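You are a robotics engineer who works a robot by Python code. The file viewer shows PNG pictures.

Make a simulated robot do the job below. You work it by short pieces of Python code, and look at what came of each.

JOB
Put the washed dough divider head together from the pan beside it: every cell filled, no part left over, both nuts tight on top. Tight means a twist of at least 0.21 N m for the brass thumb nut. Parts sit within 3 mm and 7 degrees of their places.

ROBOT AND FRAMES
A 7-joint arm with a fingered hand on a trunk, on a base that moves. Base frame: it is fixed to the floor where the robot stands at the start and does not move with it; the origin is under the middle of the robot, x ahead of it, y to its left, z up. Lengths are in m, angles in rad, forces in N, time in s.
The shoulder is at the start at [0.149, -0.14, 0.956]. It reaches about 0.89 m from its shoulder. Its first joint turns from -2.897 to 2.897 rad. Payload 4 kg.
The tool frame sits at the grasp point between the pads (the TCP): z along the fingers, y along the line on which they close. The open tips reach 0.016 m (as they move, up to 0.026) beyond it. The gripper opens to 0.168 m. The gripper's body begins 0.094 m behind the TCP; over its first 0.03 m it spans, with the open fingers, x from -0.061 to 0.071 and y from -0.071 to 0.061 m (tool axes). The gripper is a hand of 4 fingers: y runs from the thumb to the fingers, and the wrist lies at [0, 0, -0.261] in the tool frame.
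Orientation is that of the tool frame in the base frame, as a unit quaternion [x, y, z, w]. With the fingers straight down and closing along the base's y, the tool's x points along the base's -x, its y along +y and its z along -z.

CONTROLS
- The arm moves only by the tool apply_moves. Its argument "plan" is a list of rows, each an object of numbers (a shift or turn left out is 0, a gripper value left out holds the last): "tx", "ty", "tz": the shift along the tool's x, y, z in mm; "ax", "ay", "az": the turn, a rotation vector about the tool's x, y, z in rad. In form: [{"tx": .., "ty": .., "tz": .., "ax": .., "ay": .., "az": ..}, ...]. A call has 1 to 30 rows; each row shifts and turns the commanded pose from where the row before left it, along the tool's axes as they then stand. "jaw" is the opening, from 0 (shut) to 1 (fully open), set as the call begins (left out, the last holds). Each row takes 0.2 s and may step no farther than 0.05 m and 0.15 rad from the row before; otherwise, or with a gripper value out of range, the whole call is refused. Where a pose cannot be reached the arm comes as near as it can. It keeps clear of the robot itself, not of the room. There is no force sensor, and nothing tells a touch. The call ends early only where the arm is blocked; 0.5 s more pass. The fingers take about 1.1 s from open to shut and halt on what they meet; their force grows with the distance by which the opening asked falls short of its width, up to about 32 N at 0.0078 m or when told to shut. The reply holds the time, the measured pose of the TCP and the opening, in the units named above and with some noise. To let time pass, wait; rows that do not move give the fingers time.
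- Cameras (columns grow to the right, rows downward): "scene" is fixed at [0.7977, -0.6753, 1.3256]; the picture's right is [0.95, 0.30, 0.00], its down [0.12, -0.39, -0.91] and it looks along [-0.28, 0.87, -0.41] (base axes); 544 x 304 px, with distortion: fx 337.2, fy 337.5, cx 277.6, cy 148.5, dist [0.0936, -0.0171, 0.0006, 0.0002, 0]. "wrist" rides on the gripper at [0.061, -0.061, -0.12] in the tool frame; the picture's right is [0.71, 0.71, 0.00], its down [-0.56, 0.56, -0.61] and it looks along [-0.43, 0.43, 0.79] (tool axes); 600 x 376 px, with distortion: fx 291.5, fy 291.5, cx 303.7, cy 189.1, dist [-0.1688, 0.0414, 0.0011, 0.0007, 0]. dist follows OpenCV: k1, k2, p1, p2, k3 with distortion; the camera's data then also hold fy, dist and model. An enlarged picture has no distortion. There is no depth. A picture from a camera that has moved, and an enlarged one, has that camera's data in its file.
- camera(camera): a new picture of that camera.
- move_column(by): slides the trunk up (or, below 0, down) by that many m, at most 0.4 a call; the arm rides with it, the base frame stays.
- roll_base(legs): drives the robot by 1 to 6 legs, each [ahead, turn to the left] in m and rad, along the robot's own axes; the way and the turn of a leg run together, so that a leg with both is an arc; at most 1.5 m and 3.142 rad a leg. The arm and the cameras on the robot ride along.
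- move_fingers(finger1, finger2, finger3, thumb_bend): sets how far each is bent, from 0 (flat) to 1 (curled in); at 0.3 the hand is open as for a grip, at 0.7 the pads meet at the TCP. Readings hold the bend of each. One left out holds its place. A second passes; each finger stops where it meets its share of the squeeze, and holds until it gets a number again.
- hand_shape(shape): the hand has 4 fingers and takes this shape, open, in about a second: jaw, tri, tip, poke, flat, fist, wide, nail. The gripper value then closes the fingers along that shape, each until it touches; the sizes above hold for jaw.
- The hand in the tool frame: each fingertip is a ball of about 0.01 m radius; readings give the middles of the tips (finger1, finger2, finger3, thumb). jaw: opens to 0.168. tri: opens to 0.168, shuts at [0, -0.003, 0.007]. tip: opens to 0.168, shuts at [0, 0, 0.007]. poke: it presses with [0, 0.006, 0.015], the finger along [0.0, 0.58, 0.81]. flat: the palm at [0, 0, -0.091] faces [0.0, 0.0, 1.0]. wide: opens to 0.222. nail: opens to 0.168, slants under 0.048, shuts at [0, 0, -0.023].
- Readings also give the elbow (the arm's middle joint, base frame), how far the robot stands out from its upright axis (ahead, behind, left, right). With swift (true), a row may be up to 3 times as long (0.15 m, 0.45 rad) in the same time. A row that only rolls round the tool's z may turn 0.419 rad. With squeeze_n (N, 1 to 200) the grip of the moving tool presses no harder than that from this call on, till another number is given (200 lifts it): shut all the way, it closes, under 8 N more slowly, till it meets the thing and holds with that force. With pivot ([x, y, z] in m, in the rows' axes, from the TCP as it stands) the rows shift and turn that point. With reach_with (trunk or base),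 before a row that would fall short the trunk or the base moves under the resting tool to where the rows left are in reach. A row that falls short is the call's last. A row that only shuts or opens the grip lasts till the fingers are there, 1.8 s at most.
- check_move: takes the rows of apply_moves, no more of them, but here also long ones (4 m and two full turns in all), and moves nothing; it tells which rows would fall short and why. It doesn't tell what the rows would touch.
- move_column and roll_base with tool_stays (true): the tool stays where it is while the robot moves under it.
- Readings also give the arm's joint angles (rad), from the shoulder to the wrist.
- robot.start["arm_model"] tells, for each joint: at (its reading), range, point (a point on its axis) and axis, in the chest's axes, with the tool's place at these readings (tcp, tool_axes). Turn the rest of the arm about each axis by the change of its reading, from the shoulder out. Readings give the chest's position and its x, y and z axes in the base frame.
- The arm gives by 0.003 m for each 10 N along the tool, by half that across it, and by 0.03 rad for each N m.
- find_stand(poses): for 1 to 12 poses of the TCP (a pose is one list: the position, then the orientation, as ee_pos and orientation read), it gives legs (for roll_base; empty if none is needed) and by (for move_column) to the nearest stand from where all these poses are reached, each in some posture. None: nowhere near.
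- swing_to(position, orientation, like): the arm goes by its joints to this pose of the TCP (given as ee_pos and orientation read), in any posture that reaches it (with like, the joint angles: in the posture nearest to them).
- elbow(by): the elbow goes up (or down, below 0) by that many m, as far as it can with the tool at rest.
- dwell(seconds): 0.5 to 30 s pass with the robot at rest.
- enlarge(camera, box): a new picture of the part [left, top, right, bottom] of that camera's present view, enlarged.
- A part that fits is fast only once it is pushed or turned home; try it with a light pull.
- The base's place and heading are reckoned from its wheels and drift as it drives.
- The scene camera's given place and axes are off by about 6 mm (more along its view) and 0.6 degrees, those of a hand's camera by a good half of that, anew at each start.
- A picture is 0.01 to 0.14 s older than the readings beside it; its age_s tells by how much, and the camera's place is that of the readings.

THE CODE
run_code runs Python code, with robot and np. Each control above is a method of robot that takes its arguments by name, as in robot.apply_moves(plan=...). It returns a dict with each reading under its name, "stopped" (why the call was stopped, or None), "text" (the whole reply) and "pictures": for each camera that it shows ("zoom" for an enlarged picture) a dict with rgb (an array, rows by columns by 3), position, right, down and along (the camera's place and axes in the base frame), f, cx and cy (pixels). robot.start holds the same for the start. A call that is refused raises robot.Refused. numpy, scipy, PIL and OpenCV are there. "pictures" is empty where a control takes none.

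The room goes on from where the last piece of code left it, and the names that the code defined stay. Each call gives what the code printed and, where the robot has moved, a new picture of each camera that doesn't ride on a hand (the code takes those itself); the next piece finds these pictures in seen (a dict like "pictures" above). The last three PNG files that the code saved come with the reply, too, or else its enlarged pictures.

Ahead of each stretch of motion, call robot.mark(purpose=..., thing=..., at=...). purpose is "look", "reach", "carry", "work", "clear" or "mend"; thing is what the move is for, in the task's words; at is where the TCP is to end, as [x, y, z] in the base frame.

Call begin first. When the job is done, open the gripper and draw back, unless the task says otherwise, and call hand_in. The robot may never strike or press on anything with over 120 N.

Request:
begin()

```text
The code runs in /workdir/runs/start0.
time: 0.0
ee_pos: [0.4302, -0.125, 1.0769]
orientation: [0.0, 1.0, 0.001, 0.0]
gripper_width: 0.1678
shape: jaw
bend: [0.3, 0.3, 0.3, 0.3]
fingertips: [[0.0937, -0.0002, 0.0069], [0.0003, 0.0926, 0.0071], [-0.0929, -0.0003, 0.0072], [-0.0005, -0.0929, 0.0071]]
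joint angles: [1.005, -0.941, -0.133, 1.705, -0.456, 1.569, -1.18]
elbow: [0.1506, -0.1389, 1.3021]
trunk travel left (down, up): [-0.52, 0.07]
robot x, y, heading: [0.0021, -0.0003, 0.0]
stands out: [0.535, 0.255, 0.267, 0.267]
chest position: [-0.0012, 0.0004, 1.0362]
chest axes: [[1.0, 0.0, 0.0], [0.0, 1.0, 0.0], [0.0, 0.0, 1.0]]
at 0 s; pictures: scene
```

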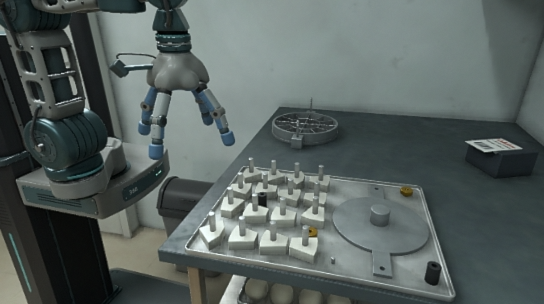

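```python
import numpy as np, cv2, json
from PIL import Image
print(robot.start.keys())
print(robot.start['arm_model'])
p=robot.start['pictures']['scene']
print({k:v for k,v in p.items() if k!='rgb'})
def save(p,n,s=1):
    im=Image.fromarray(p['rgb'])
    if s!=1: im=im.resize((im.width*s,im.height*s),Image.LANCZOS)
    im.save(n)
Z={}
for n,b in dict(head=[260,90,356,154],pan=[180,145,350,275],plate=[320,170,460,304]).items():
    r=robot.enlarge(camera='scene',box=b)
    Z[n]=r['pictures']['zoom']
    print(n,Z[n]['rgb'].shape,{k:v for k,v in Z[n].items() if k!='rgb'})
    save(Z[n],n+'.png')
```

```text
dict_keys(['stopped', 'text', 'time', 'ee_pos', 'orientation', 'gripper_width', 'shape', 'bend', 'fingertips', 'joint angles', 'elbow', 'trunk travel left (down, up)', 'robot x, y, heading', 'stands out', 'chest position', 'chest axes', 'pictures', 'arm_model'])
{'at': [1.00618, -0.94038, -0.13282, 1.70606, -0.45605, 1.56835, -1.18037], 'range': [[-2.86234, 2.86234], [-2.35619, 2.35619], [-1.46608, 2.05949], [0.03491, 2.56563], [-1.46608, 1.46608], [-2.00713, 2.00713], [-3.00197, 3.00197]], 'point': [[0.06, 0.0, -0.1597], [0.1488, -0.1402, -0.0797], [0.1488, -0.1402, 0.0001], [0.1498, -0.1403, 0.2648], [0.3609, -0.1542, 0.3002], [0.4302, -0.1257, 0.3], [0.4301, -0.1256, 0.23]], 'axis': [[0.0, 0.0, -1.0], [0.0, 0.0, -1.0], [0.0656, 0.9978, 0.0], [0.0656, 0.9978, 0.0], [-0.0025, 0.0001, -1.0], [-0.3805, 0.9248, 0.0011], [-0.0003, 0.0011, -1.0]], 'slides': [False, False, False, False, False, False, False], 'tcp': [0.4301, -0.1254, 0.0393], 'tool_axes': [[-1.0, 0.0001, 0.0003], [0.0001, 1.0, 0.0011], [-0.0003, 0.0011, -1.0]]}
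{'position': array([ 0.7977, -0.6753,  1.3256]), 'right': array([0.9535, 0.3014, 0.    ]), 'down': array([ 0.1231, -0.3895, -0.9127]), 'along': array([-0.2751,  0.8703, -0.4085]), 'f': 337.2, 'cx': 277.6, 'cy': 148.5, 'fy': 337.5, 'dist': array([ 0.0936, -0.0171,  0.0006,  0.0002,  0.    ]), 'model': 'radial', 'age_s': 0.056}
head (307, 544, 3) {'position': array([ 0.7977, -0.6753,  1.3256]), 'right': array([0.9535, 0.3014, 0.    ]), 'down': array([ 0.1231, -0.3895, -0.9127]), 'along': array([-0.2751,  0.8703, -0.4085]), 'f': 1622.6, 'cx': 126.6, 'cy': 280.5, 'age_s': 0.056}
pan (307, 544, 3) {'position': array([ 0.7977, -0.6753,  1.3256]), 'right': array([0.9535, 0.3014, 0.    ]), 'down': array([ 0.1231, -0.3895, -0.9127]), 'along': array([-0.2751,  0.8703, -0.4085]), 'f': 807.7, 'cx': 301.6, 'cy': 8.4, 'age_s': 0.056}
plate (307, 544, 3) {'position': array([ 0.7977, -0.6753,  1.3256]), 'right': array([0.9535, 0.3014, 0.    ]), 'down': array([ 0.1231, -0.3895, -0.9127]), 'along': array([-0.2751,  0.8703, -0.4085]), 'f': 789.0, 'cx': 15.2, 'cy': -49.0, 'age_s': 0.056}
at 0 s; pictures: head.png, pan.png, plate.png
```

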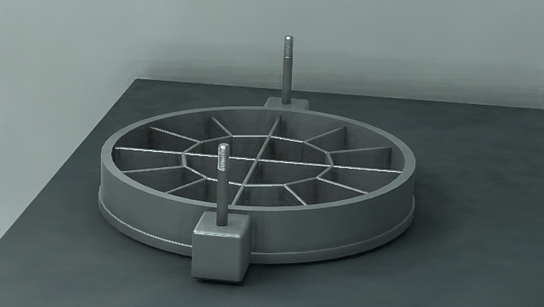

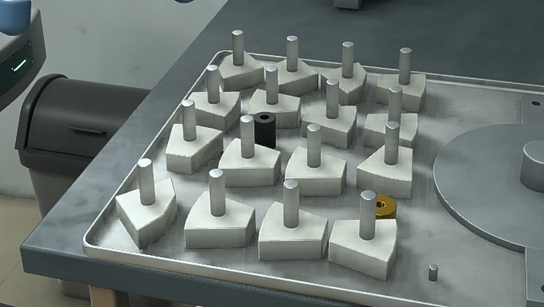

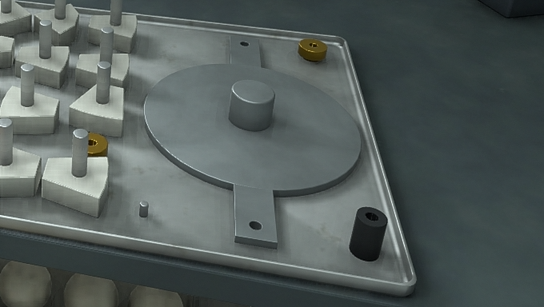

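```python
def zoom(cam,b,n=None,s=2):
    r=robot.enlarge(camera=cam,box=b)
    p=r['pictures']['zoom']
    if n: save(p,n+'.png',s)
    return p
Z['card']=zoom('scene',[455,128,544,180],'card')
Z['pin']=zoom('scene',[290,220,380,272],'pin')
Z['head2']=zoom('scene',[262,96,352,150],'head2')
```

```text
at 0 s; pictures: card.png, pin.png, head2.png
```

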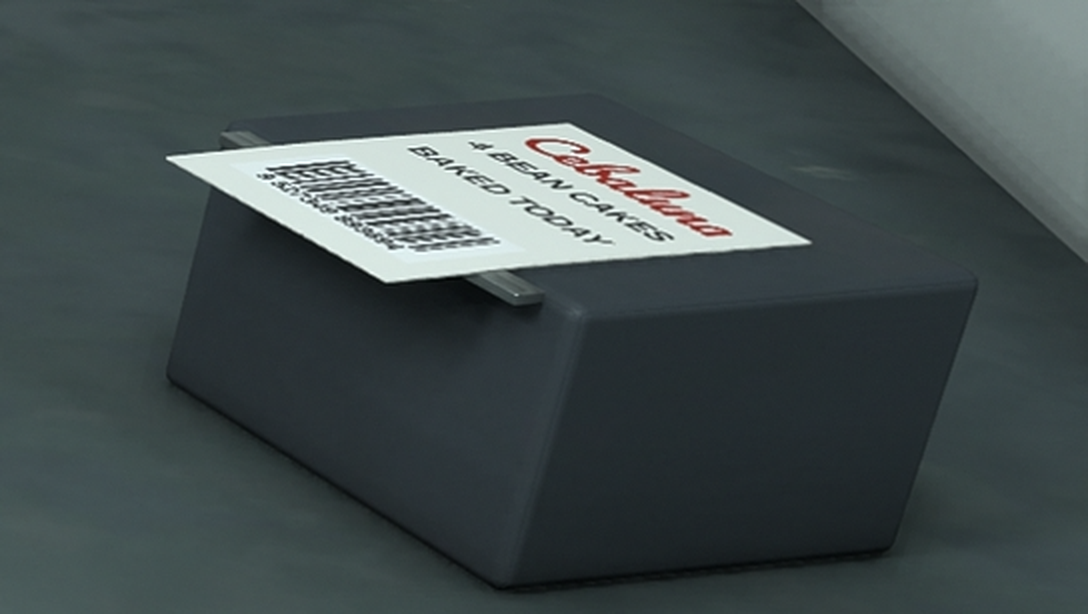

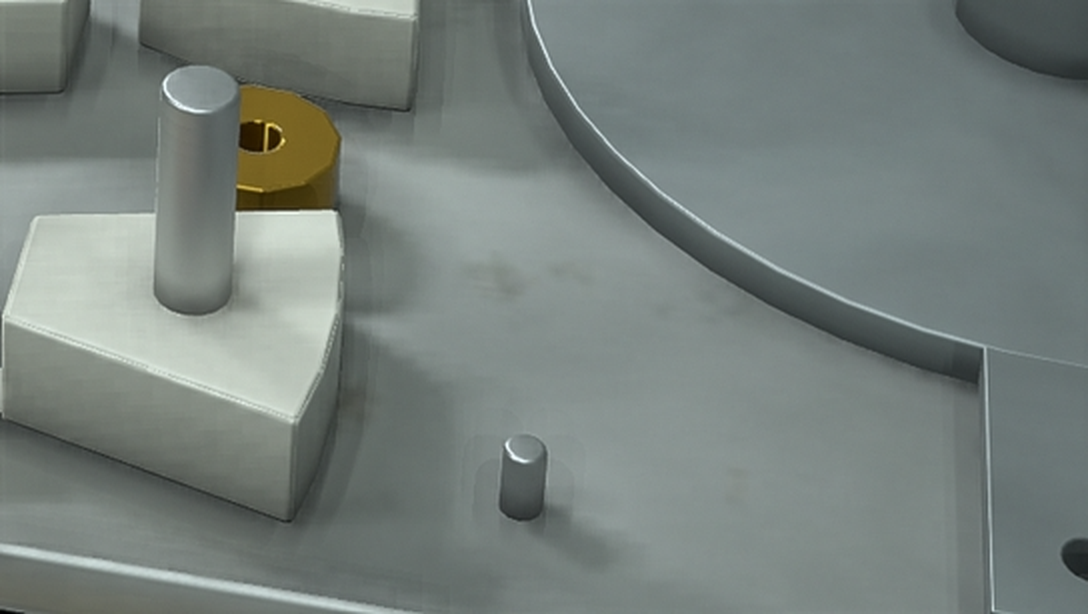

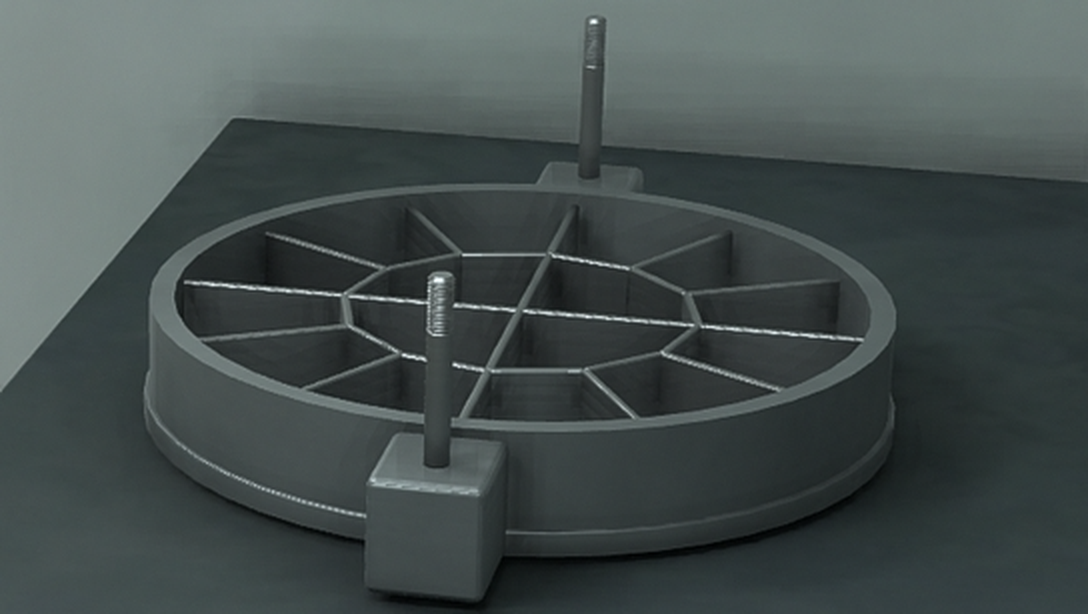

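```python
r=robot.camera(camera='wrist'); W0=r['pictures']['wrist']
print({k:v for k,v in W0.items() if k!='rgb'})
save(W0,'w0.png',2)
Z['p1']=zoom('scene',[195,200,285,262],'p1')
Z['p2']=zoom('scene',[225,150,335,215],'p2')
```

```text
{'position': array([ 0.3692, -0.1868,  1.1947]), 'right': array([-7.061e-01,  7.081e-01,  2.000e-04]), 'down': array([0.5588, 0.5571, 0.6143]), 'along': array([ 0.4349,  0.4338, -0.789 ]), 'f': 291.5, 'cx': 303.7, 'cy': 189.1, 'fy': 291.5, 'dist': array([-0.1688,  0.0414,  0.0011,  0.0007,  0.    ]), 'model': 'radial', 'age_s': 0.037}
at 0 s; pictures: w0.png, p1.png, p2.png
```

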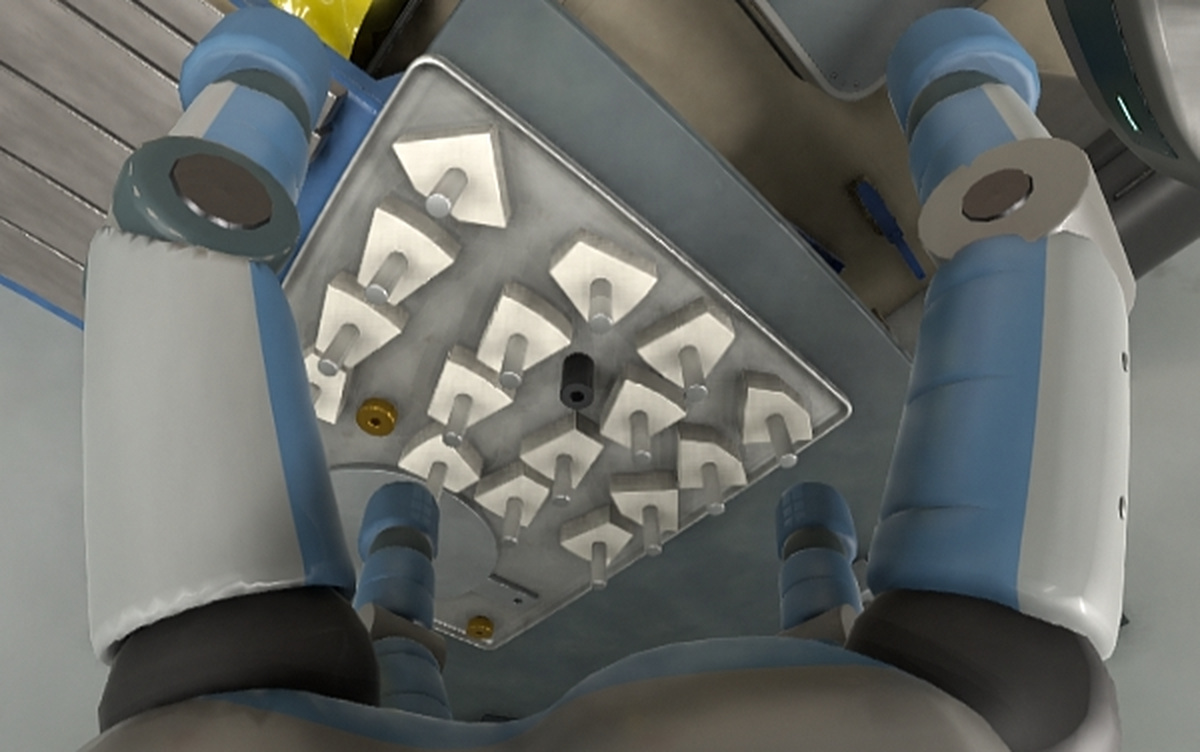

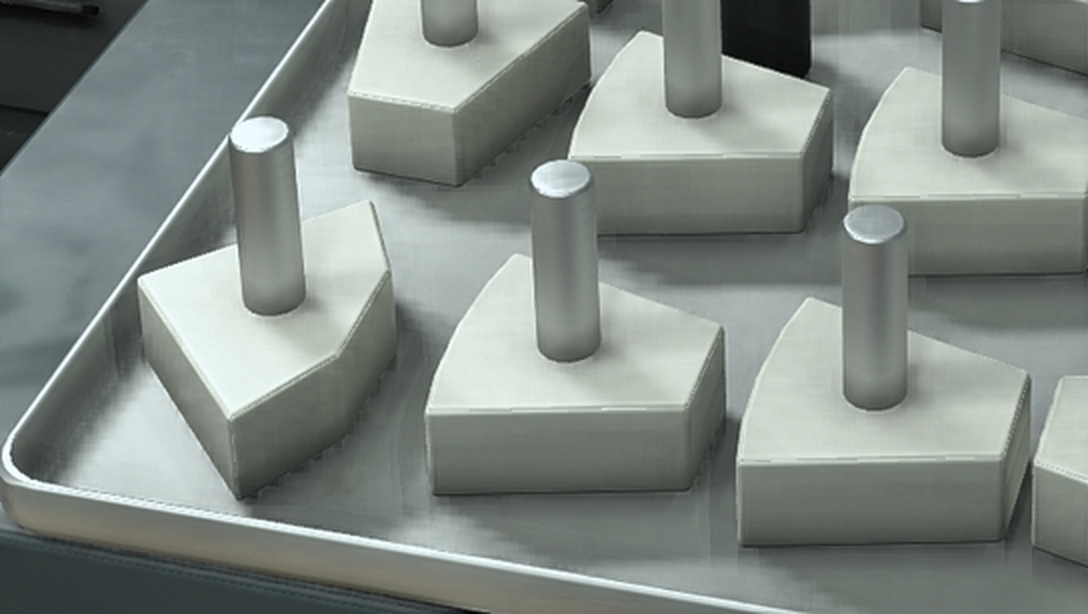

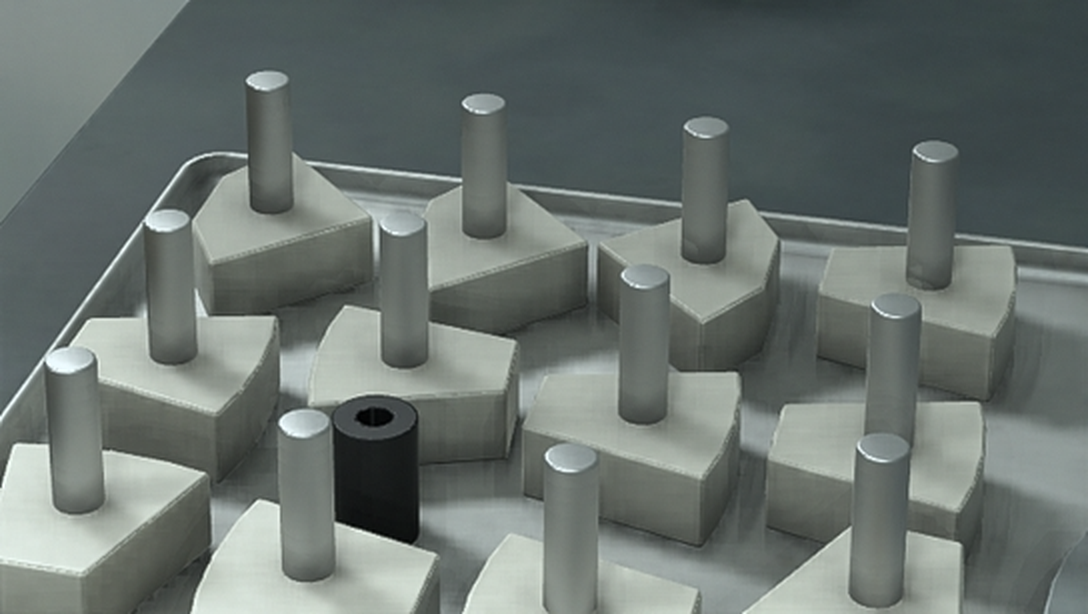

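```python
from scipy.spatial.transform import Rotation as Rot
from scipy.optimize import least_squares
def Rc(p): return np.array([p['right'],p['down'],p['along']])
def Kd(p):
    K=np.array([[p['f'],0,p['cx']],[0,p.get('fy',p['f']),p['cy']],[0,0,1.]])
    return K,np.array(p.get('dist',np.zeros(5)),float)
def ray(p,uv):
    K,d=Kd(p)
    n=cv2.undistortPointsIter(np.array([[uv]],float),K,d,None,None,(3,50,1e-9))[0,0]
    v=Rc(p).T@np.array([n[0],n[1],1.]); return v/np.linalg.norm(v)
def proj(p,X):
    X=np.atleast_2d(np.array(X,float)); K,d=Kd(p)
    c=(X-p['position'])@Rc(p).T
    x=c[:,0]/c[:,2]; y=c[:,1]/c[:,2]; r2=x*x+y*y
    k=1+d[0]*r2+d[1]*r2**2+d[4]*r2**3
    xd=x*k+2*d[2]*x*y+d[3]*(r2+2*x*x); yd=y*k+d[2]*(r2+2*y*y)+2*d[3]*x*y
    return np.c_[K[0,0]*xd+K[0,2],K[1,1]*yd+K[1,2]]
def onz(p,uv,z):
    v=ray(p,uv); return p['position']+v*(z-p['position'][2])/v[2]
def tri(obs):
    A=np.zeros((3,3));b=np.zeros(3)
    for p,uv in obs:
        v=ray(p,uv);M=np.eye(3)-np.outer(v,v);A+=M;b+=M@p['position']
    X=np.linalg.solve(A,b)
    return X,[float(np.linalg.norm(np.cross(X-p['position'],ray(p,uv)))) for p,uv in obs]
h=lambda u,v:((u-.5)/2,(v-.5)/2)
for a,b in [((Z['p1'],h(260,132)),(W0,h(438,206))),((Z['p1'],h(561,178)),(W0,h(376,295))),((Z['p1'],h(875,222)),(W0,h(328,368))),((Z['p2'],h(267,80)),(W0,h(788,460))),((Z['p2'],h(935,151)),(W0,h(599,583))),((Z['p2'],h(375,416)),(W0,h(577,396)))]:
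    print(tri([a,b]))
Z['w1']=zoom('wrist',[170,40,370,200],'w1')
Z['w2']=zoom('wrist',[260,130,440,280],'w2')
Z['w3']=zoom('wrist',[150,170,330,330],'w3')
```

```text
(array([ 0.4993801 , -0.17273227,  0.92856554]), [0.0004844765672119687, 0.00048447656721197337])
(array([ 0.56341978, -0.16853121,  0.92859238]), [0.00013353012637180823, 0.000133530126371666])
(array([ 0.62710442, -0.16401876,  0.92907178]), [7.554095099450329e-05, 7.554095099468084e-05])
(array([0.47949918, 0.09177879, 0.92716288]), [0.0014699583252575882, 0.001469958325257705])
(array([0.67039531, 0.10304422, 0.92796442]), [0.0010633554251588833, 0.0010633554251586299])
(array([ 0.55551065, -0.02964048,  0.90001623]), [0.0006990998739467288, 0.0006990998739468537])
at 0 s; pictures: w1.png, w2.png, w3.png
```

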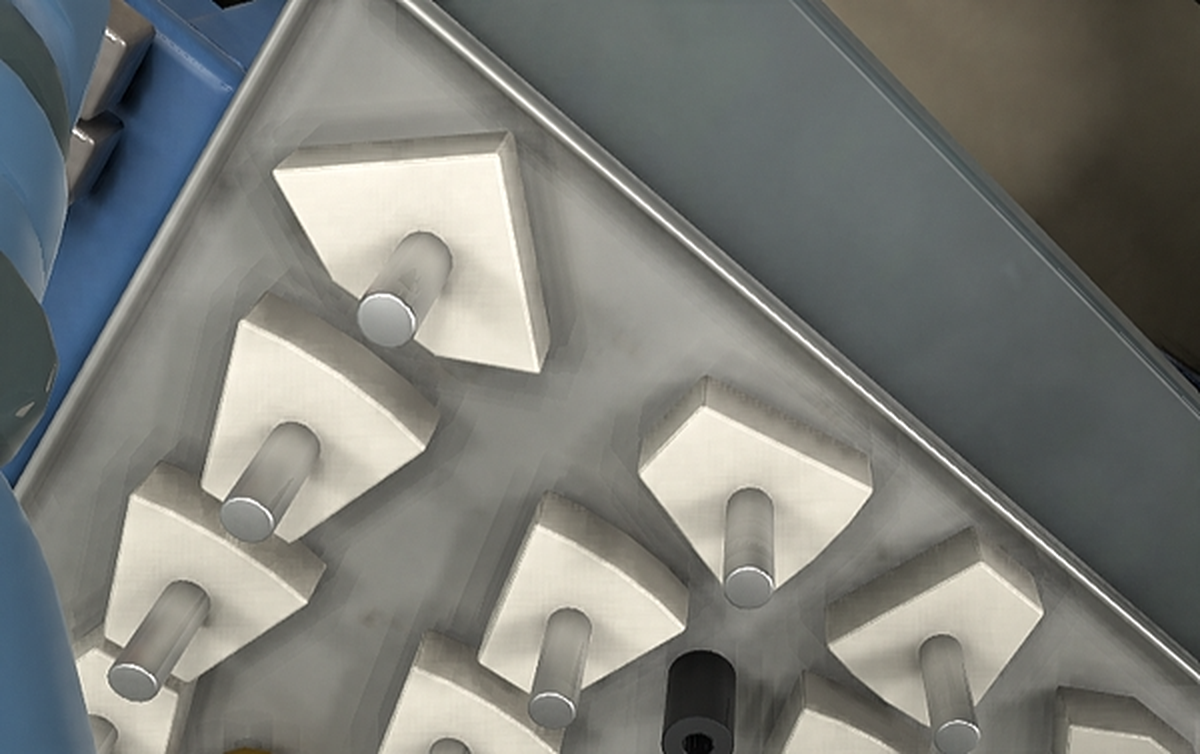

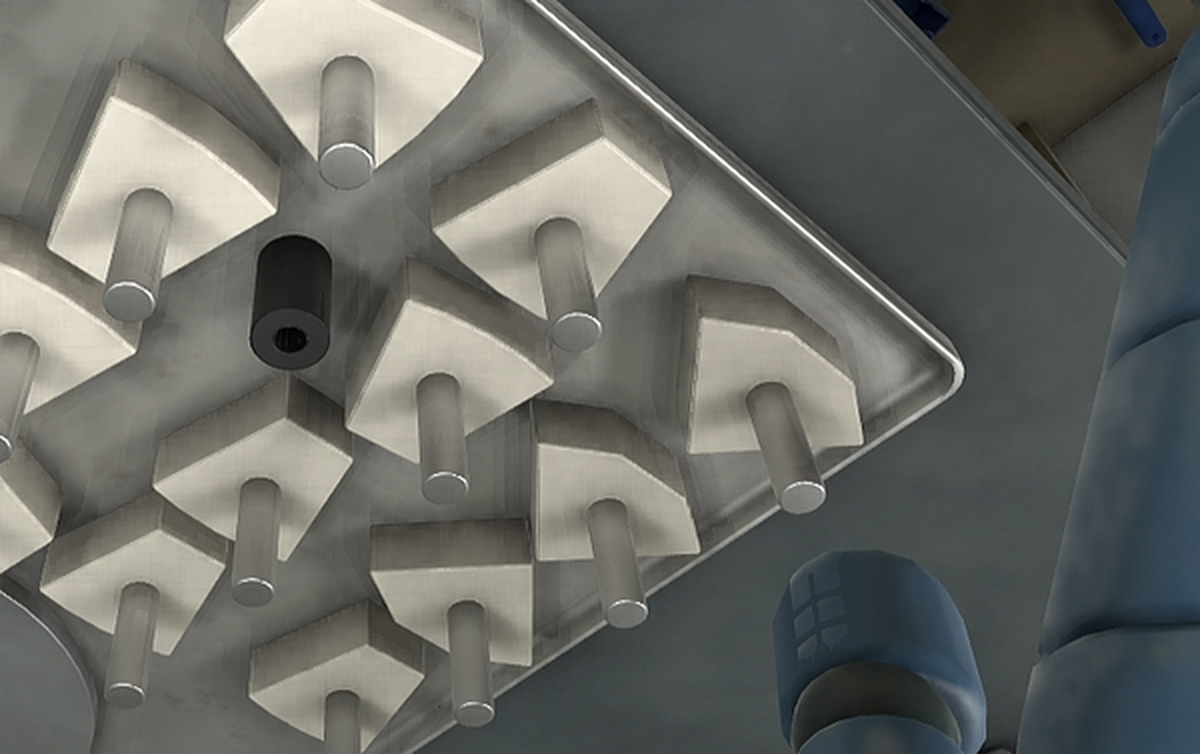

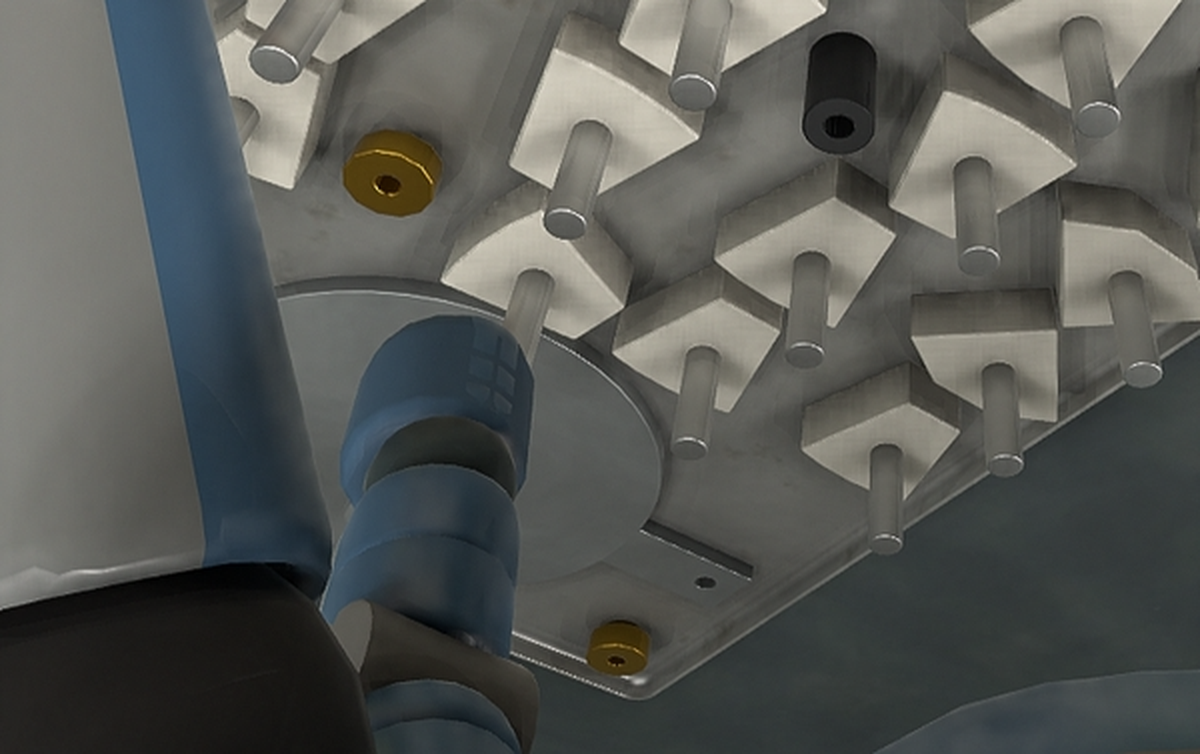

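```python
# corner plug: top corners & bottoms
prs={'apex_top':((139,276),(503,153)),'c1_top':((232,418),(274,174)),'c4_top':((371,202),(539,373)),'c1_bot':((238,497),(293,151)),
 'p2a':((427,408),(239,321)),'p2b':((517,254),(424,445)),'p2c':((686,406),(202,485)),'p2a_bot':((433,493),(270,292)),'stem':((260,132),(387,319))}
for k,(a,b) in prs.items():
    X,e=tri([(Z['p1'],h(*a)),(Z['w1'],h(*b))]);print(k,X.round(4),np.round(e,4))
def rect(p,z,x0,x1,y0,y1,res=0.0004):
    # top view: image right = +x, image up = +y
    xs=np.arange(x0,x1,res); ys=np.arange(y1,y0,-res)
    X,Y=np.meshgrid(xs,ys); P=np.c_[X.ravel(),Y.ravel(),np.full(X.size,z)]
    uv=proj(p,P).astype(np.float32).reshape(len(ys),len(xs),2)
    return cv2.remap(p['rgb'],uv[...,0],uv[...,1],cv2.INTER_CUBIC)
for z in (0.86,0.89,0.90):
    print(z,[onz(Z['head2'],h(*uv),z).round(4) for uv in [(148,312),(896,322),(520,310),(437,465),(590,178)]])
print([onz(Z['head2'],h(*uv),0.86).round(4) for uv in [(365,590),(480,600),(233,120)]])
```

```text
apex_top [ 0.4679 -0.1738  0.8866] [0.0008 0.0008]
c1_top [ 0.5086 -0.2089  0.8875] [0.0004 0.0004]
c4_top [ 0.5032 -0.135   0.8867] [0.0002 0.0002]
c1_bot [ 0.5089 -0.21    0.869 ] [0.0003 0.0003]
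p2a [ 0.5447 -0.1963  0.8889] [0.0004 0.0004]
p2b [ 0.5408 -0.1438  0.8874] [0.0003 0.0003]
p2c [ 0.5926 -0.1796  0.8882] [0.0003 0.0003]
p2a_bot [ 0.5443 -0.1954  0.8672] [0.0003 0.0003]
stem [ 0.4992 -0.1725  0.9283] [0.0005 0.0005]
0.86 [array([0.3881, 0.5463, 0.86  ]), array([0.6427, 0.6159, 0.86  ]), array([0.5135, 0.5881, 0.86  ]), array([0.5219, 0.4375, 0.86  ]), array([0.5045, 0.7444, 0.86  ])]
0.89 [array([0.4145, 0.4675, 0.89  ]), array([0.6527, 0.5327, 0.89  ]), array([0.5318, 0.5067, 0.89  ]), array([0.5397, 0.3658, 0.89  ]), array([0.5234, 0.653 , 0.89  ])]
0.9 [array([0.4233, 0.4413, 0.9   ]), array([0.6561, 0.505 , 0.9   ]), array([0.5379, 0.4795, 0.9   ]), array([0.5456, 0.3419, 0.9   ]), array([0.5297, 0.6225, 0.9   ])]
[array([0.5262, 0.3355, 0.86  ]), array([0.5605, 0.3388, 0.86  ]), array([0.3484, 0.7757, 0.86  ])]
at 0 s; pictures: none, as the robot has not moved
```

```python
S0=robot.start['pictures']['scene']
def grid(im,x0,x1,y0,y1,res,step=0.05):
    im=im.copy()
    for x in np.arange(np.ceil(x0/step)*step,x1,step):
        u=int(round((x-x0)/res)); cv2.line(im,(u,0),(u,8),(255,255,0),1); cv2.putText(im,'%.2f'%x,(u-14,20),0,0.4,(255,255,0),1)
        for y in np.arange(np.ceil(y0/step)*step,y1,step):
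            v=int(round((y1-y)/res)); cv2.drawMarker(im,(u,v),(255,0,0),cv2.MARKER_CROSS,5,1)
    for y in np.arange(np.ceil(y0/step)*step,y1,step):
        v=int(round((y1-y)/res)); cv2.putText(im,'%.2f'%y,(0,v+4),0,0.4,(255,255,0),1)
    return im
def top(p,z,box,res,n,step=0.05):
    im=grid(rect(p,z,*box,res),*box,res,step); Image.fromarray(im).save(n+'.png'); return im
top(S0,0.866,(0.2,1.4,-0.35,0.9),0.00125,'t0',0.1)
top(Z['head2'],0.895,(0.38,0.68,0.33,0.66),0.0004,'t1')
top(W0,0.888,(0.4,0.95,-0.25,0.2),0.0005,'t2');
```

```text
at 0 s; pictures: t0.png, t1.png, t2.png
```

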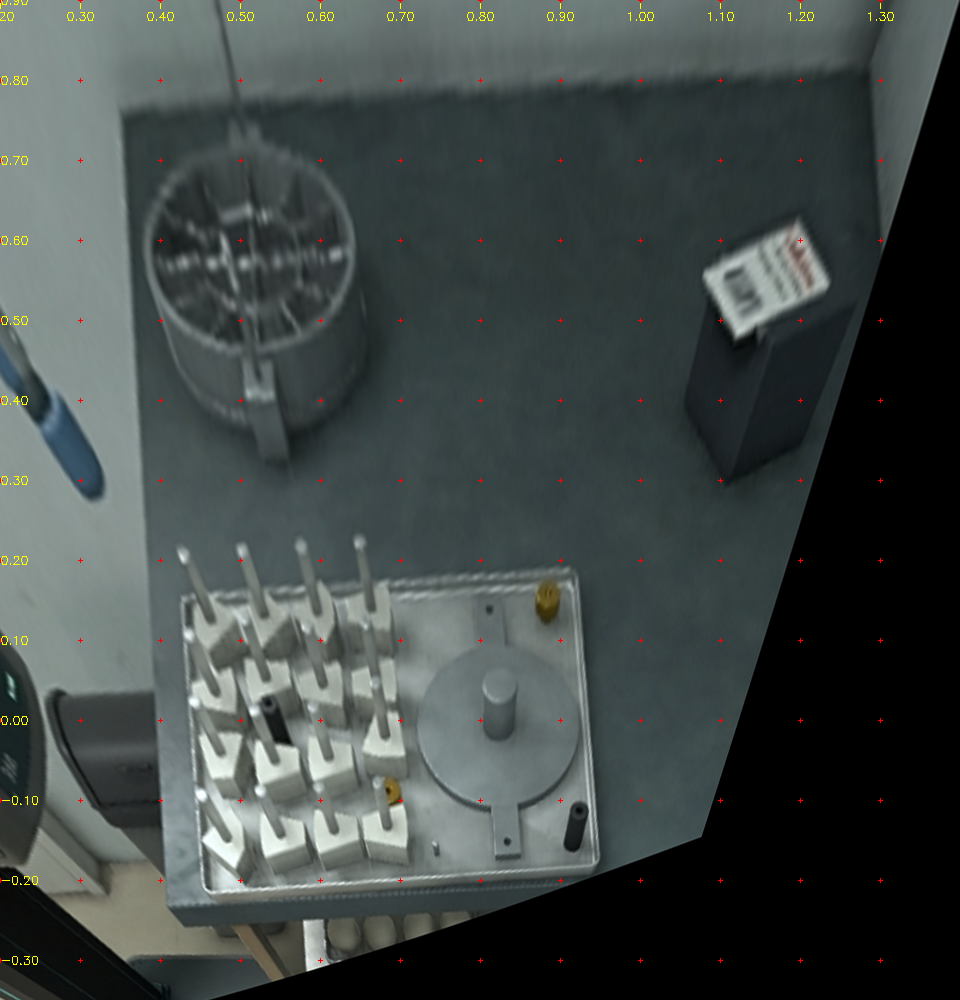

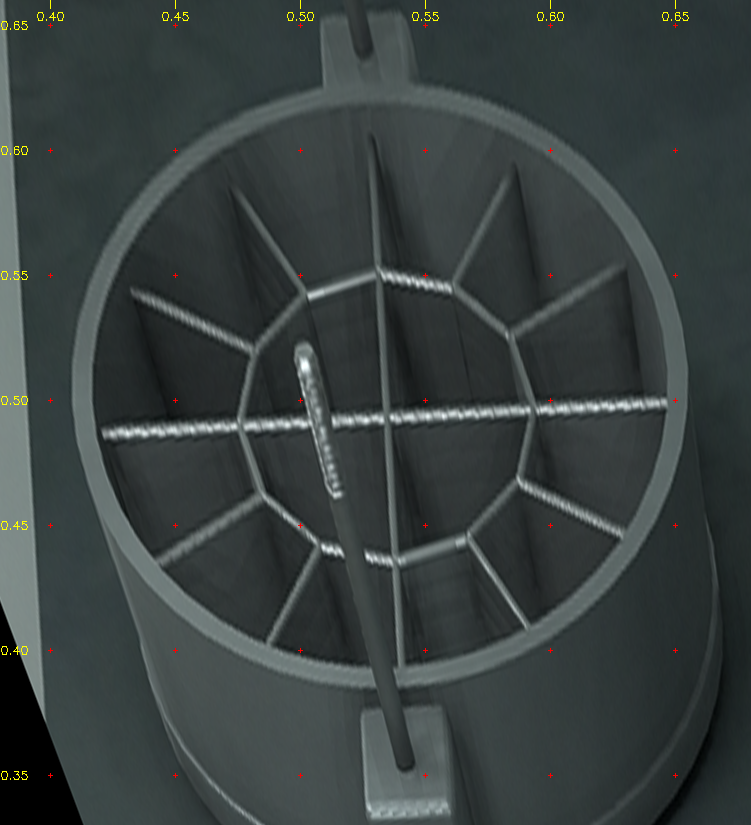

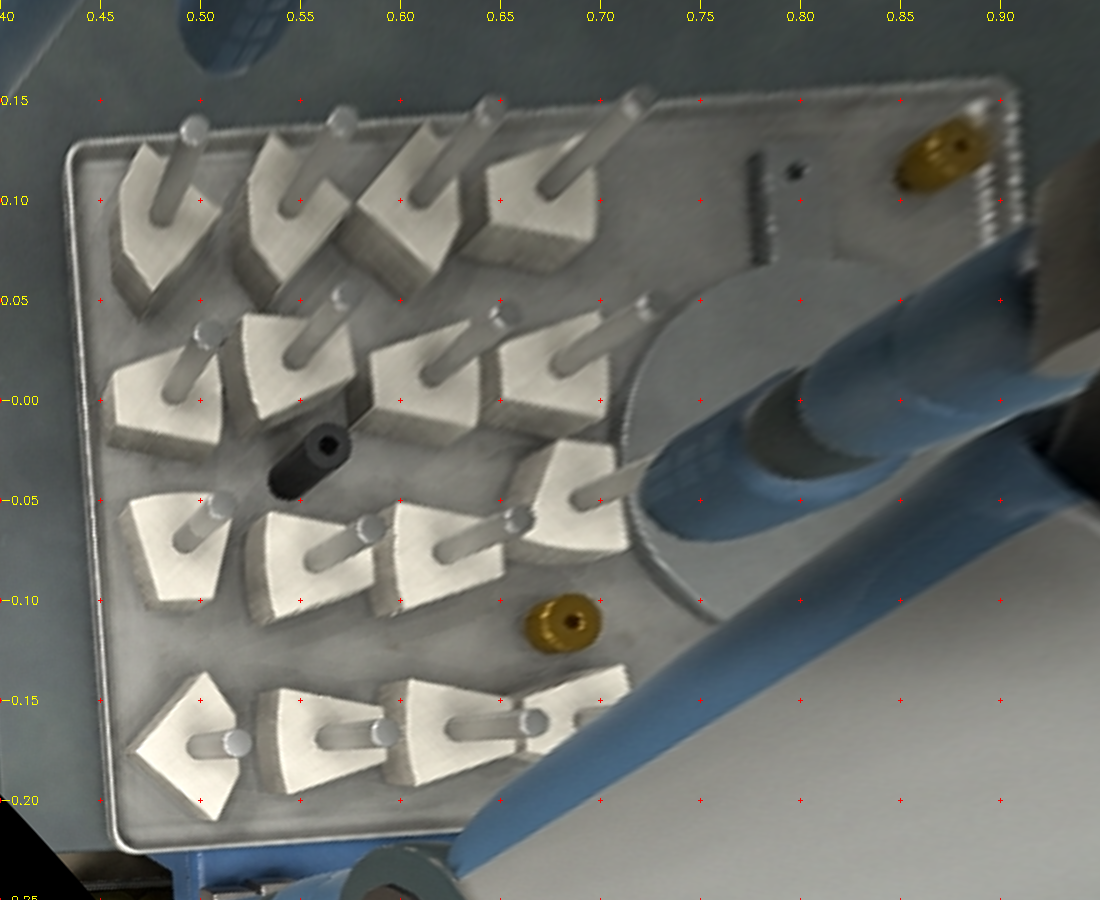

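```python
def Rdown(yaw):  # yaw 0: tool x=-X, y=+Y
    return Rot.from_euler('z',yaw)*Rot.from_quat([0,1,0,0])
def pose(x,y,z,yaw=0): return [x,y,z]+list(Rdown(yaw).as_quat())
sets={'plugs+head':[pose(.5,-.172,.92),pose(.69,-.16,.92),pose(.69,-.16,1.0),pose(.48,.09,.92),pose(.62,.55,.92),pose(.53,.635,.92),pose(.53,.635,1.0),pose(.45,.52,.92)],
'all':[pose(.5,-.172,.92),pose(.918,-.155,.89),pose(.884,.145,.88),pose(.53,.635,1.0)],
'farspacer':[pose(.918,-.155,.89),pose(.918,-.155,.95)],
'farnut':[pose(.884,.145,.88),pose(.884,.145,.95)],
'farnut+head':[pose(.884,.145,.88),pose(.884,.145,.95),pose(.53,.635,1.0)],
'knob+head':[pose(.822,-.007,.89),pose(.822,-.007,1.0),pose(.53,.635,1.0),pose(.69,-.16,1.0)],
'farspacer+stud':[pose(.918,-.155,.89),pose(.918,-.155,.95),pose(.54,.35,1.0)]}
for k,v in sets.items():
    try:
        r=robot.find_stand(poses=[[float(a) for a in q] for q in v]); print(k,r['text'])
    except Exception as e: print(k,'ERR',e)
zoom('scene',[0,110,240,304],'robot');
zoom('wrist',[330,0,600,170],'floor');
zoom('wrist',[0,0,270,170],'floor2');
```

```text
plugs+head legs: [[0.0, 0.321], [0.2372, 0.0], [0.0, 1.25]]
by: 0.0
all legs: None
by: None
farspacer legs: [[0.0, -1.052], [0.6047, 0.0], [0.0, 2.623]]
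by: 0.0
farnut legs: [[0.0, 0.321], [0.2372, 0.0], [0.0, 0.202]]
by: -0.1
farnut+head legs: [[0.0, 0.321], [0.2372, 0.0], [0.0, 1.25]]
by: 0.0
knob+head legs: [[0.0, 0.321], [0.2372, 0.0], [0.0, 1.25]]
by: 0.0
farspacer+stud legs: None
by: None
at 0 s; pictures: scene, robot.png, floor.png, floor2.png
```

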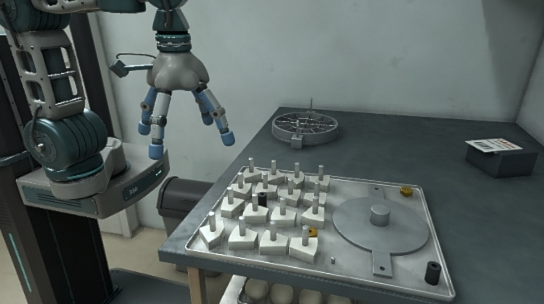

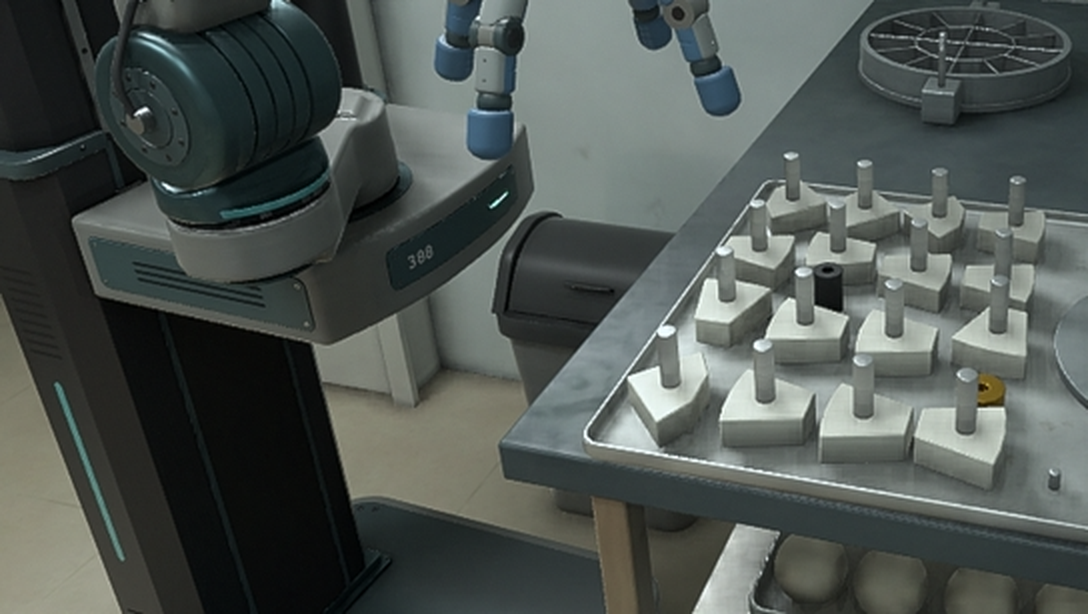

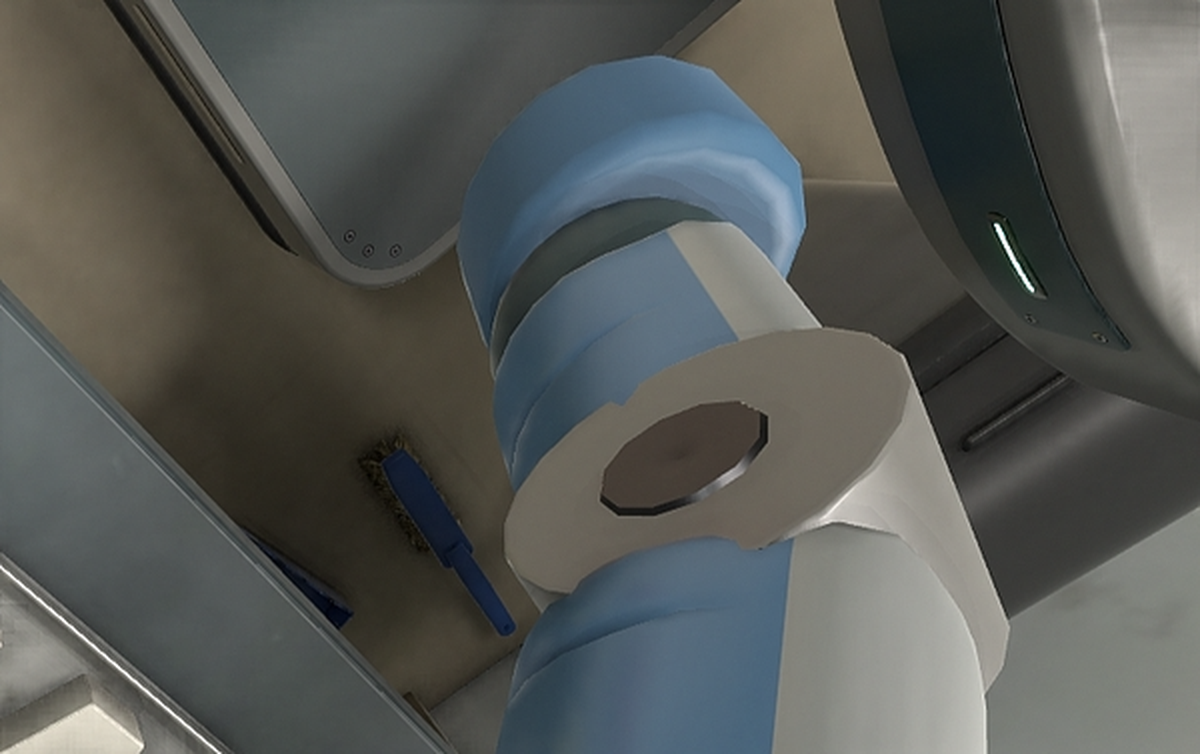

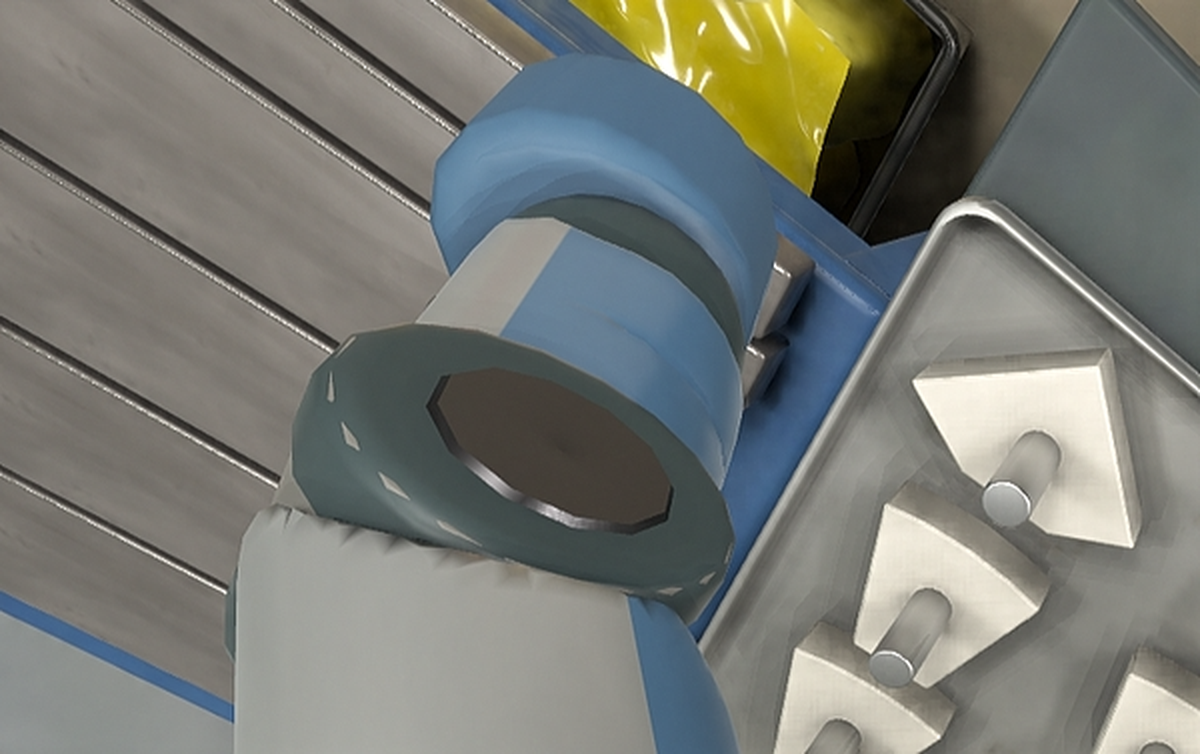

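```python
Z['robot']=zoom('scene',[0,110,240,304]);Z['floor']=zoom('wrist',[330,0,600,170]);Z['floor2']=zoom('wrist',[0,0,270,170])
print('light',tri([(Z['robot'],h(499,200)),(Z['floor'],h(1015,255))]))
print('base corner',tri([(Z['robot'],h(657,580)),(Z['floor'],h(375,288))]))
for z in (0.80,0.83,0.87):
  print(z,[onz(Z['robot'],h(*uv),z).round(3) for uv in [(72,218),(318,345),(310,262),(527,125),(535,188)]])
print('brush',[onz(Z['floor'],h(*uv),0.02).round(3) for uv in [(385,440),(510,630),(245,530),(345,620),(415,695),(810,182)]])
print('base',[onz(Z['floor'],h(*uv),0.25).round(3) for uv in [(150,0),(320,265),(375,288),(450,250),(735,0)]])
print('bin',[onz(Z['floor2'],h(*uv),0.3).round(3) for uv in [(965,40),(930,0),(870,240)]])
print('table',[onz(Z['robot'],h(*uv),0.865).round(4) for uv in [(498,445),(870,3),(1087,535)]])
print('tablecorner',tri([(Z['robot'],h(498,445)),(Z['floor2'],h(1090,-10))]))
print('leg',[onz(Z['robot'],h(*uv),z).round(3) for uv,z in [((595,497),0.82),((640,505),0.82)]])
AM=robot.start['arm_model']
q0=np.array(AM['at']);PT=np.array(AM['point']);AX=np.array(AM['axis']);AX=AX/np.linalg.norm(AX,axis=1)[:,None];RG=np.array(AM['range'])
T0=np.array(AM['tcp']);R0=np.array(AM['tool_axes']).T
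def fk(q,full=False):
    R=np.eye(3);t=np.zeros(3);pts=[]
    for i in range(7):
        pts.append(R@PT[i]+t)
        Ri=Rot.from_rotvec(AX[i]*(q[i]-q0[i])).as_matrix()
        t=R@(PT[i]-Ri@PT[i])+t;R=R@Ri
    if full: return R@T0+t,R@R0,np.array(pts)
    return R@T0+t,R@R0
def ik(P,Rt,base,zc,qi=None,n=1):
    # base=(x,y,heading), zc chest height
    Rb=Rot.from_euler('z',base[2]).as_matrix()
    Pl=Rb.T@(np.array(P)-[base[0],base[1],zc]);Rl=Rb.T@Rt.as_matrix()
    best=None
    for k in range(n):
        qs=np.clip(q0 if qi is None else qi,RG[:,0]+.02,RG[:,1]-.02) if k==0 else np.random.uniform(RG[:,0]*.7,RG[:,1]*.7)
        qs=np.clip(qs,RG[:,0]+.02,RG[:,1]-.02)
        def f(q):
            p,R=fk(q);return np.r_[p-Pl,0.3*Rot.from_matrix(R@Rl.T).as_rotvec(),1e-4*(q-qs)]
        s=least_squares(f,qs,bounds=(RG[:,0]+.01,RG[:,1]-.01),max_nfev=80)
        e=np.linalg.norm(s.fun[:6])
        if best is None or e<best[0]: best=(e,s.x)
        if e<5e-4:break
    return best
for d in (0.68,0.70,0.71,0.72,0.73):
  for zc in (1.036,1.106):
    e,q=ik([0.06+d,0,0.885],Rdown(0),(0,0,0),zc,n=3);print(d,zc,round(e,4),q.round(2))
```

```text
light (array([0.16995553, 0.09826848, 0.83048357]), [0.00023813668789997332, 0.0002381366879000149])
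base corner (array([0.22627732, 0.21233034, 0.23944447]), [0.0022212534177631004, 0.002221253417762973])
0.8 [array([-0.25 , -0.014,  0.8  ]), array([ 0.142, -0.113,  0.8  ]), array([ 0.038, -0.011,  0.8  ]), array([0.049, 0.316, 0.8  ]), array([0.151, 0.18 , 0.8  ])]
0.83 [array([-0.19 , -0.052,  0.83 ]), array([ 0.179, -0.145,  0.83 ]), array([ 0.082, -0.049,  0.83 ]), array([0.092, 0.26 , 0.83 ]), array([0.188, 0.131, 0.83 ])]
0.87 [array([-0.11 , -0.102,  0.87 ]), array([ 0.229, -0.188,  0.87 ]), array([ 0.139, -0.099,  0.87 ]), array([0.149, 0.184, 0.87 ]), array([0.237, 0.066, 0.87 ])]
brush [array([0.266, 0.451, 0.02 ]), array([0.276, 0.773, 0.02 ]), array([0.435, 0.429, 0.02 ]), array([0.414, 0.615, 0.02 ]), array([0.406, 0.775, 0.02 ]), array([-0.149,  0.52 ,  0.02 ])]
base [array([ 0.247, -0.07 ,  0.25 ]), array([0.252, 0.163, 0.25 ]), array([0.229, 0.21 , 0.25 ]), array([0.173, 0.227, 0.25 ]), array([-0.047,  0.224,  0.25 ])]
bin [array([ 0.552, -0.348,  0.3  ]), array([ 0.55 , -0.376,  0.3  ]), array([ 0.707, -0.331,  0.3  ])]
table [array([ 0.4091, -0.234 ,  0.865 ]), array([0.3537, 0.6922, 0.865 ]), array([ 0.77  , -0.1981,  0.865 ])]
tablecorner (array([ 0.40641997, -0.23042349,  0.8615545 ]), [0.0003526752180939811, 0.00035267521809400606])
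leg [array([ 0.461, -0.214,  0.82 ]), array([ 0.492, -0.212,  0.82 ])]
0.68 1.036 0.0 [ 0.3  -0.4   0.96  0.77  0.    1.41 -1.48]
0.68 1.106 0.0 [ 0.35 -0.45  1.04  0.86  0.    1.23 -1.46]
0.7 1.036 0.0 [ 0.18 -0.23  1.09  0.53  0.    1.52 -1.52]
0.7 1.106 0.0 [ 0.26 -0.33  1.15  0.66  0.    1.33 -1.49]
0.71 1.036 0.0012 [ 0.    0.    1.24  0.26 -0.    1.64 -1.57]
0.71 1.106 0.0 [ 0.17 -0.22  1.23  0.52  0.    1.39 -1.52]
0.72 1.036 0.0087 [ 0.    0.    1.24  0.26  0.    1.62 -1.57]
0.72 1.106 0.0016 [ 0.   -0.    1.36  0.26  0.    1.51 -1.57]
0.73 1.036 0.0162 [-0.    0.    1.24  0.26  0.    1.61 -1.57]
0.73 1.106 0.0091 [-0.    0.    1.36  0.26  0.    1.5  -1.57]
at 0 s; pictures: 025_zoom.png, 026_zoom.png, 027_zoom.png
```

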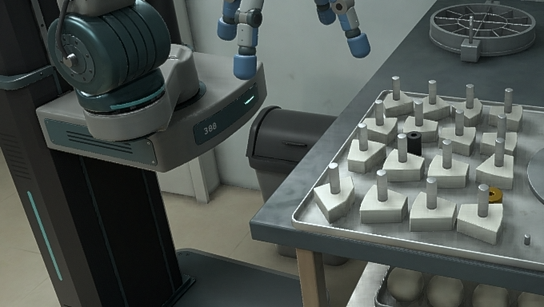

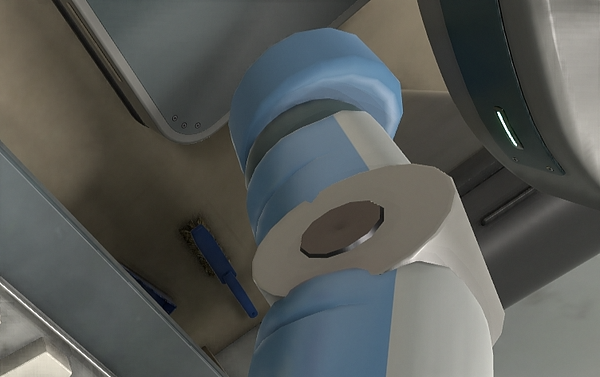

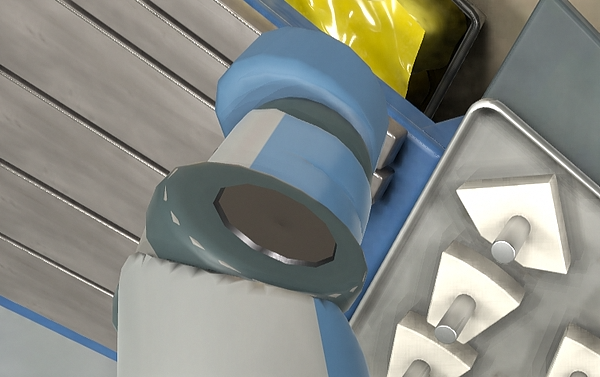

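```python
LOG=[]
def st(r):
    global cur
    cur=r; LOG.append({k:v for k,v in r.items() if k!='pictures'})
    R=Rot.from_quat(r['orientation']); e=(R*Rot.from_quat([0,1,0,0]).inv()).as_euler('xyz',degrees=True)
    print('t',r['time'],'stop',r['stopped'],'pos',np.round(r['ee_pos'],4),'rpy',e.round(2),'w',r['gripper_width'],'q',np.round(r['joint angles'],2),'zc',round(r['chest position'][2],3))
    return r
robot.mark(purpose='reach',thing='plugs in the pan',at=[0.62,0.07,1.077])
r=st(robot.move_column(by=0.07,tool_stays=True))
r=st(robot.roll_base(legs=[[0.06,0.33],[0.122,0.0]]))
print(r['text'])
```

```text
t 3.2 stop None pos [ 0.4302 -0.1249  1.0766] rpy [0.11 0.   0.  ] w 0.1678 q [ 1.03 -1.09 -0.14  1.95 -0.    1.34 -1.51] zc 1.102
t 5.6 stop None pos [0.6199 0.066  1.0753] rpy [ 0.11 -0.02 18.64] w 0.1678 q [ 1.03 -1.09 -0.14  1.95 -0.    1.34 -1.51] zc 1.102
time: 5.6
ee_pos: [0.6199, 0.066, 1.0753]
orientation: [-0.162, 0.987, 0.001, 0.0]
gripper_width: 0.1678
shape: jaw
bend: [0.3, 0.3, 0.3, 0.3]
fingertips: [[0.0937, -0.0002, 0.0069], [0.0003, 0.0926, 0.0071], [-0.0929, -0.0003, 0.0072], [-0.0005, -0.0929, 0.0071]]
joint angles: [1.033, -1.089, -0.141, 1.948, -0.005, 1.337, -1.508]
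elbow: [0.3573, -0.0406, 1.3702]
trunk travel left (down, up): [-0.587, 0.003]
robot x, y, heading: [0.1734, 0.0469, 0.331]
stands out: [0.534, 0.255, 0.267, 0.267]
chest position: [0.1725, 0.0479, 1.102]
chest axes: [[0.9474, 0.3199, 0.001], [-0.3199, 0.9474, 0.0], [-0.0009, -0.0003, 1.0]]
at 6 s; pictures: scene
```

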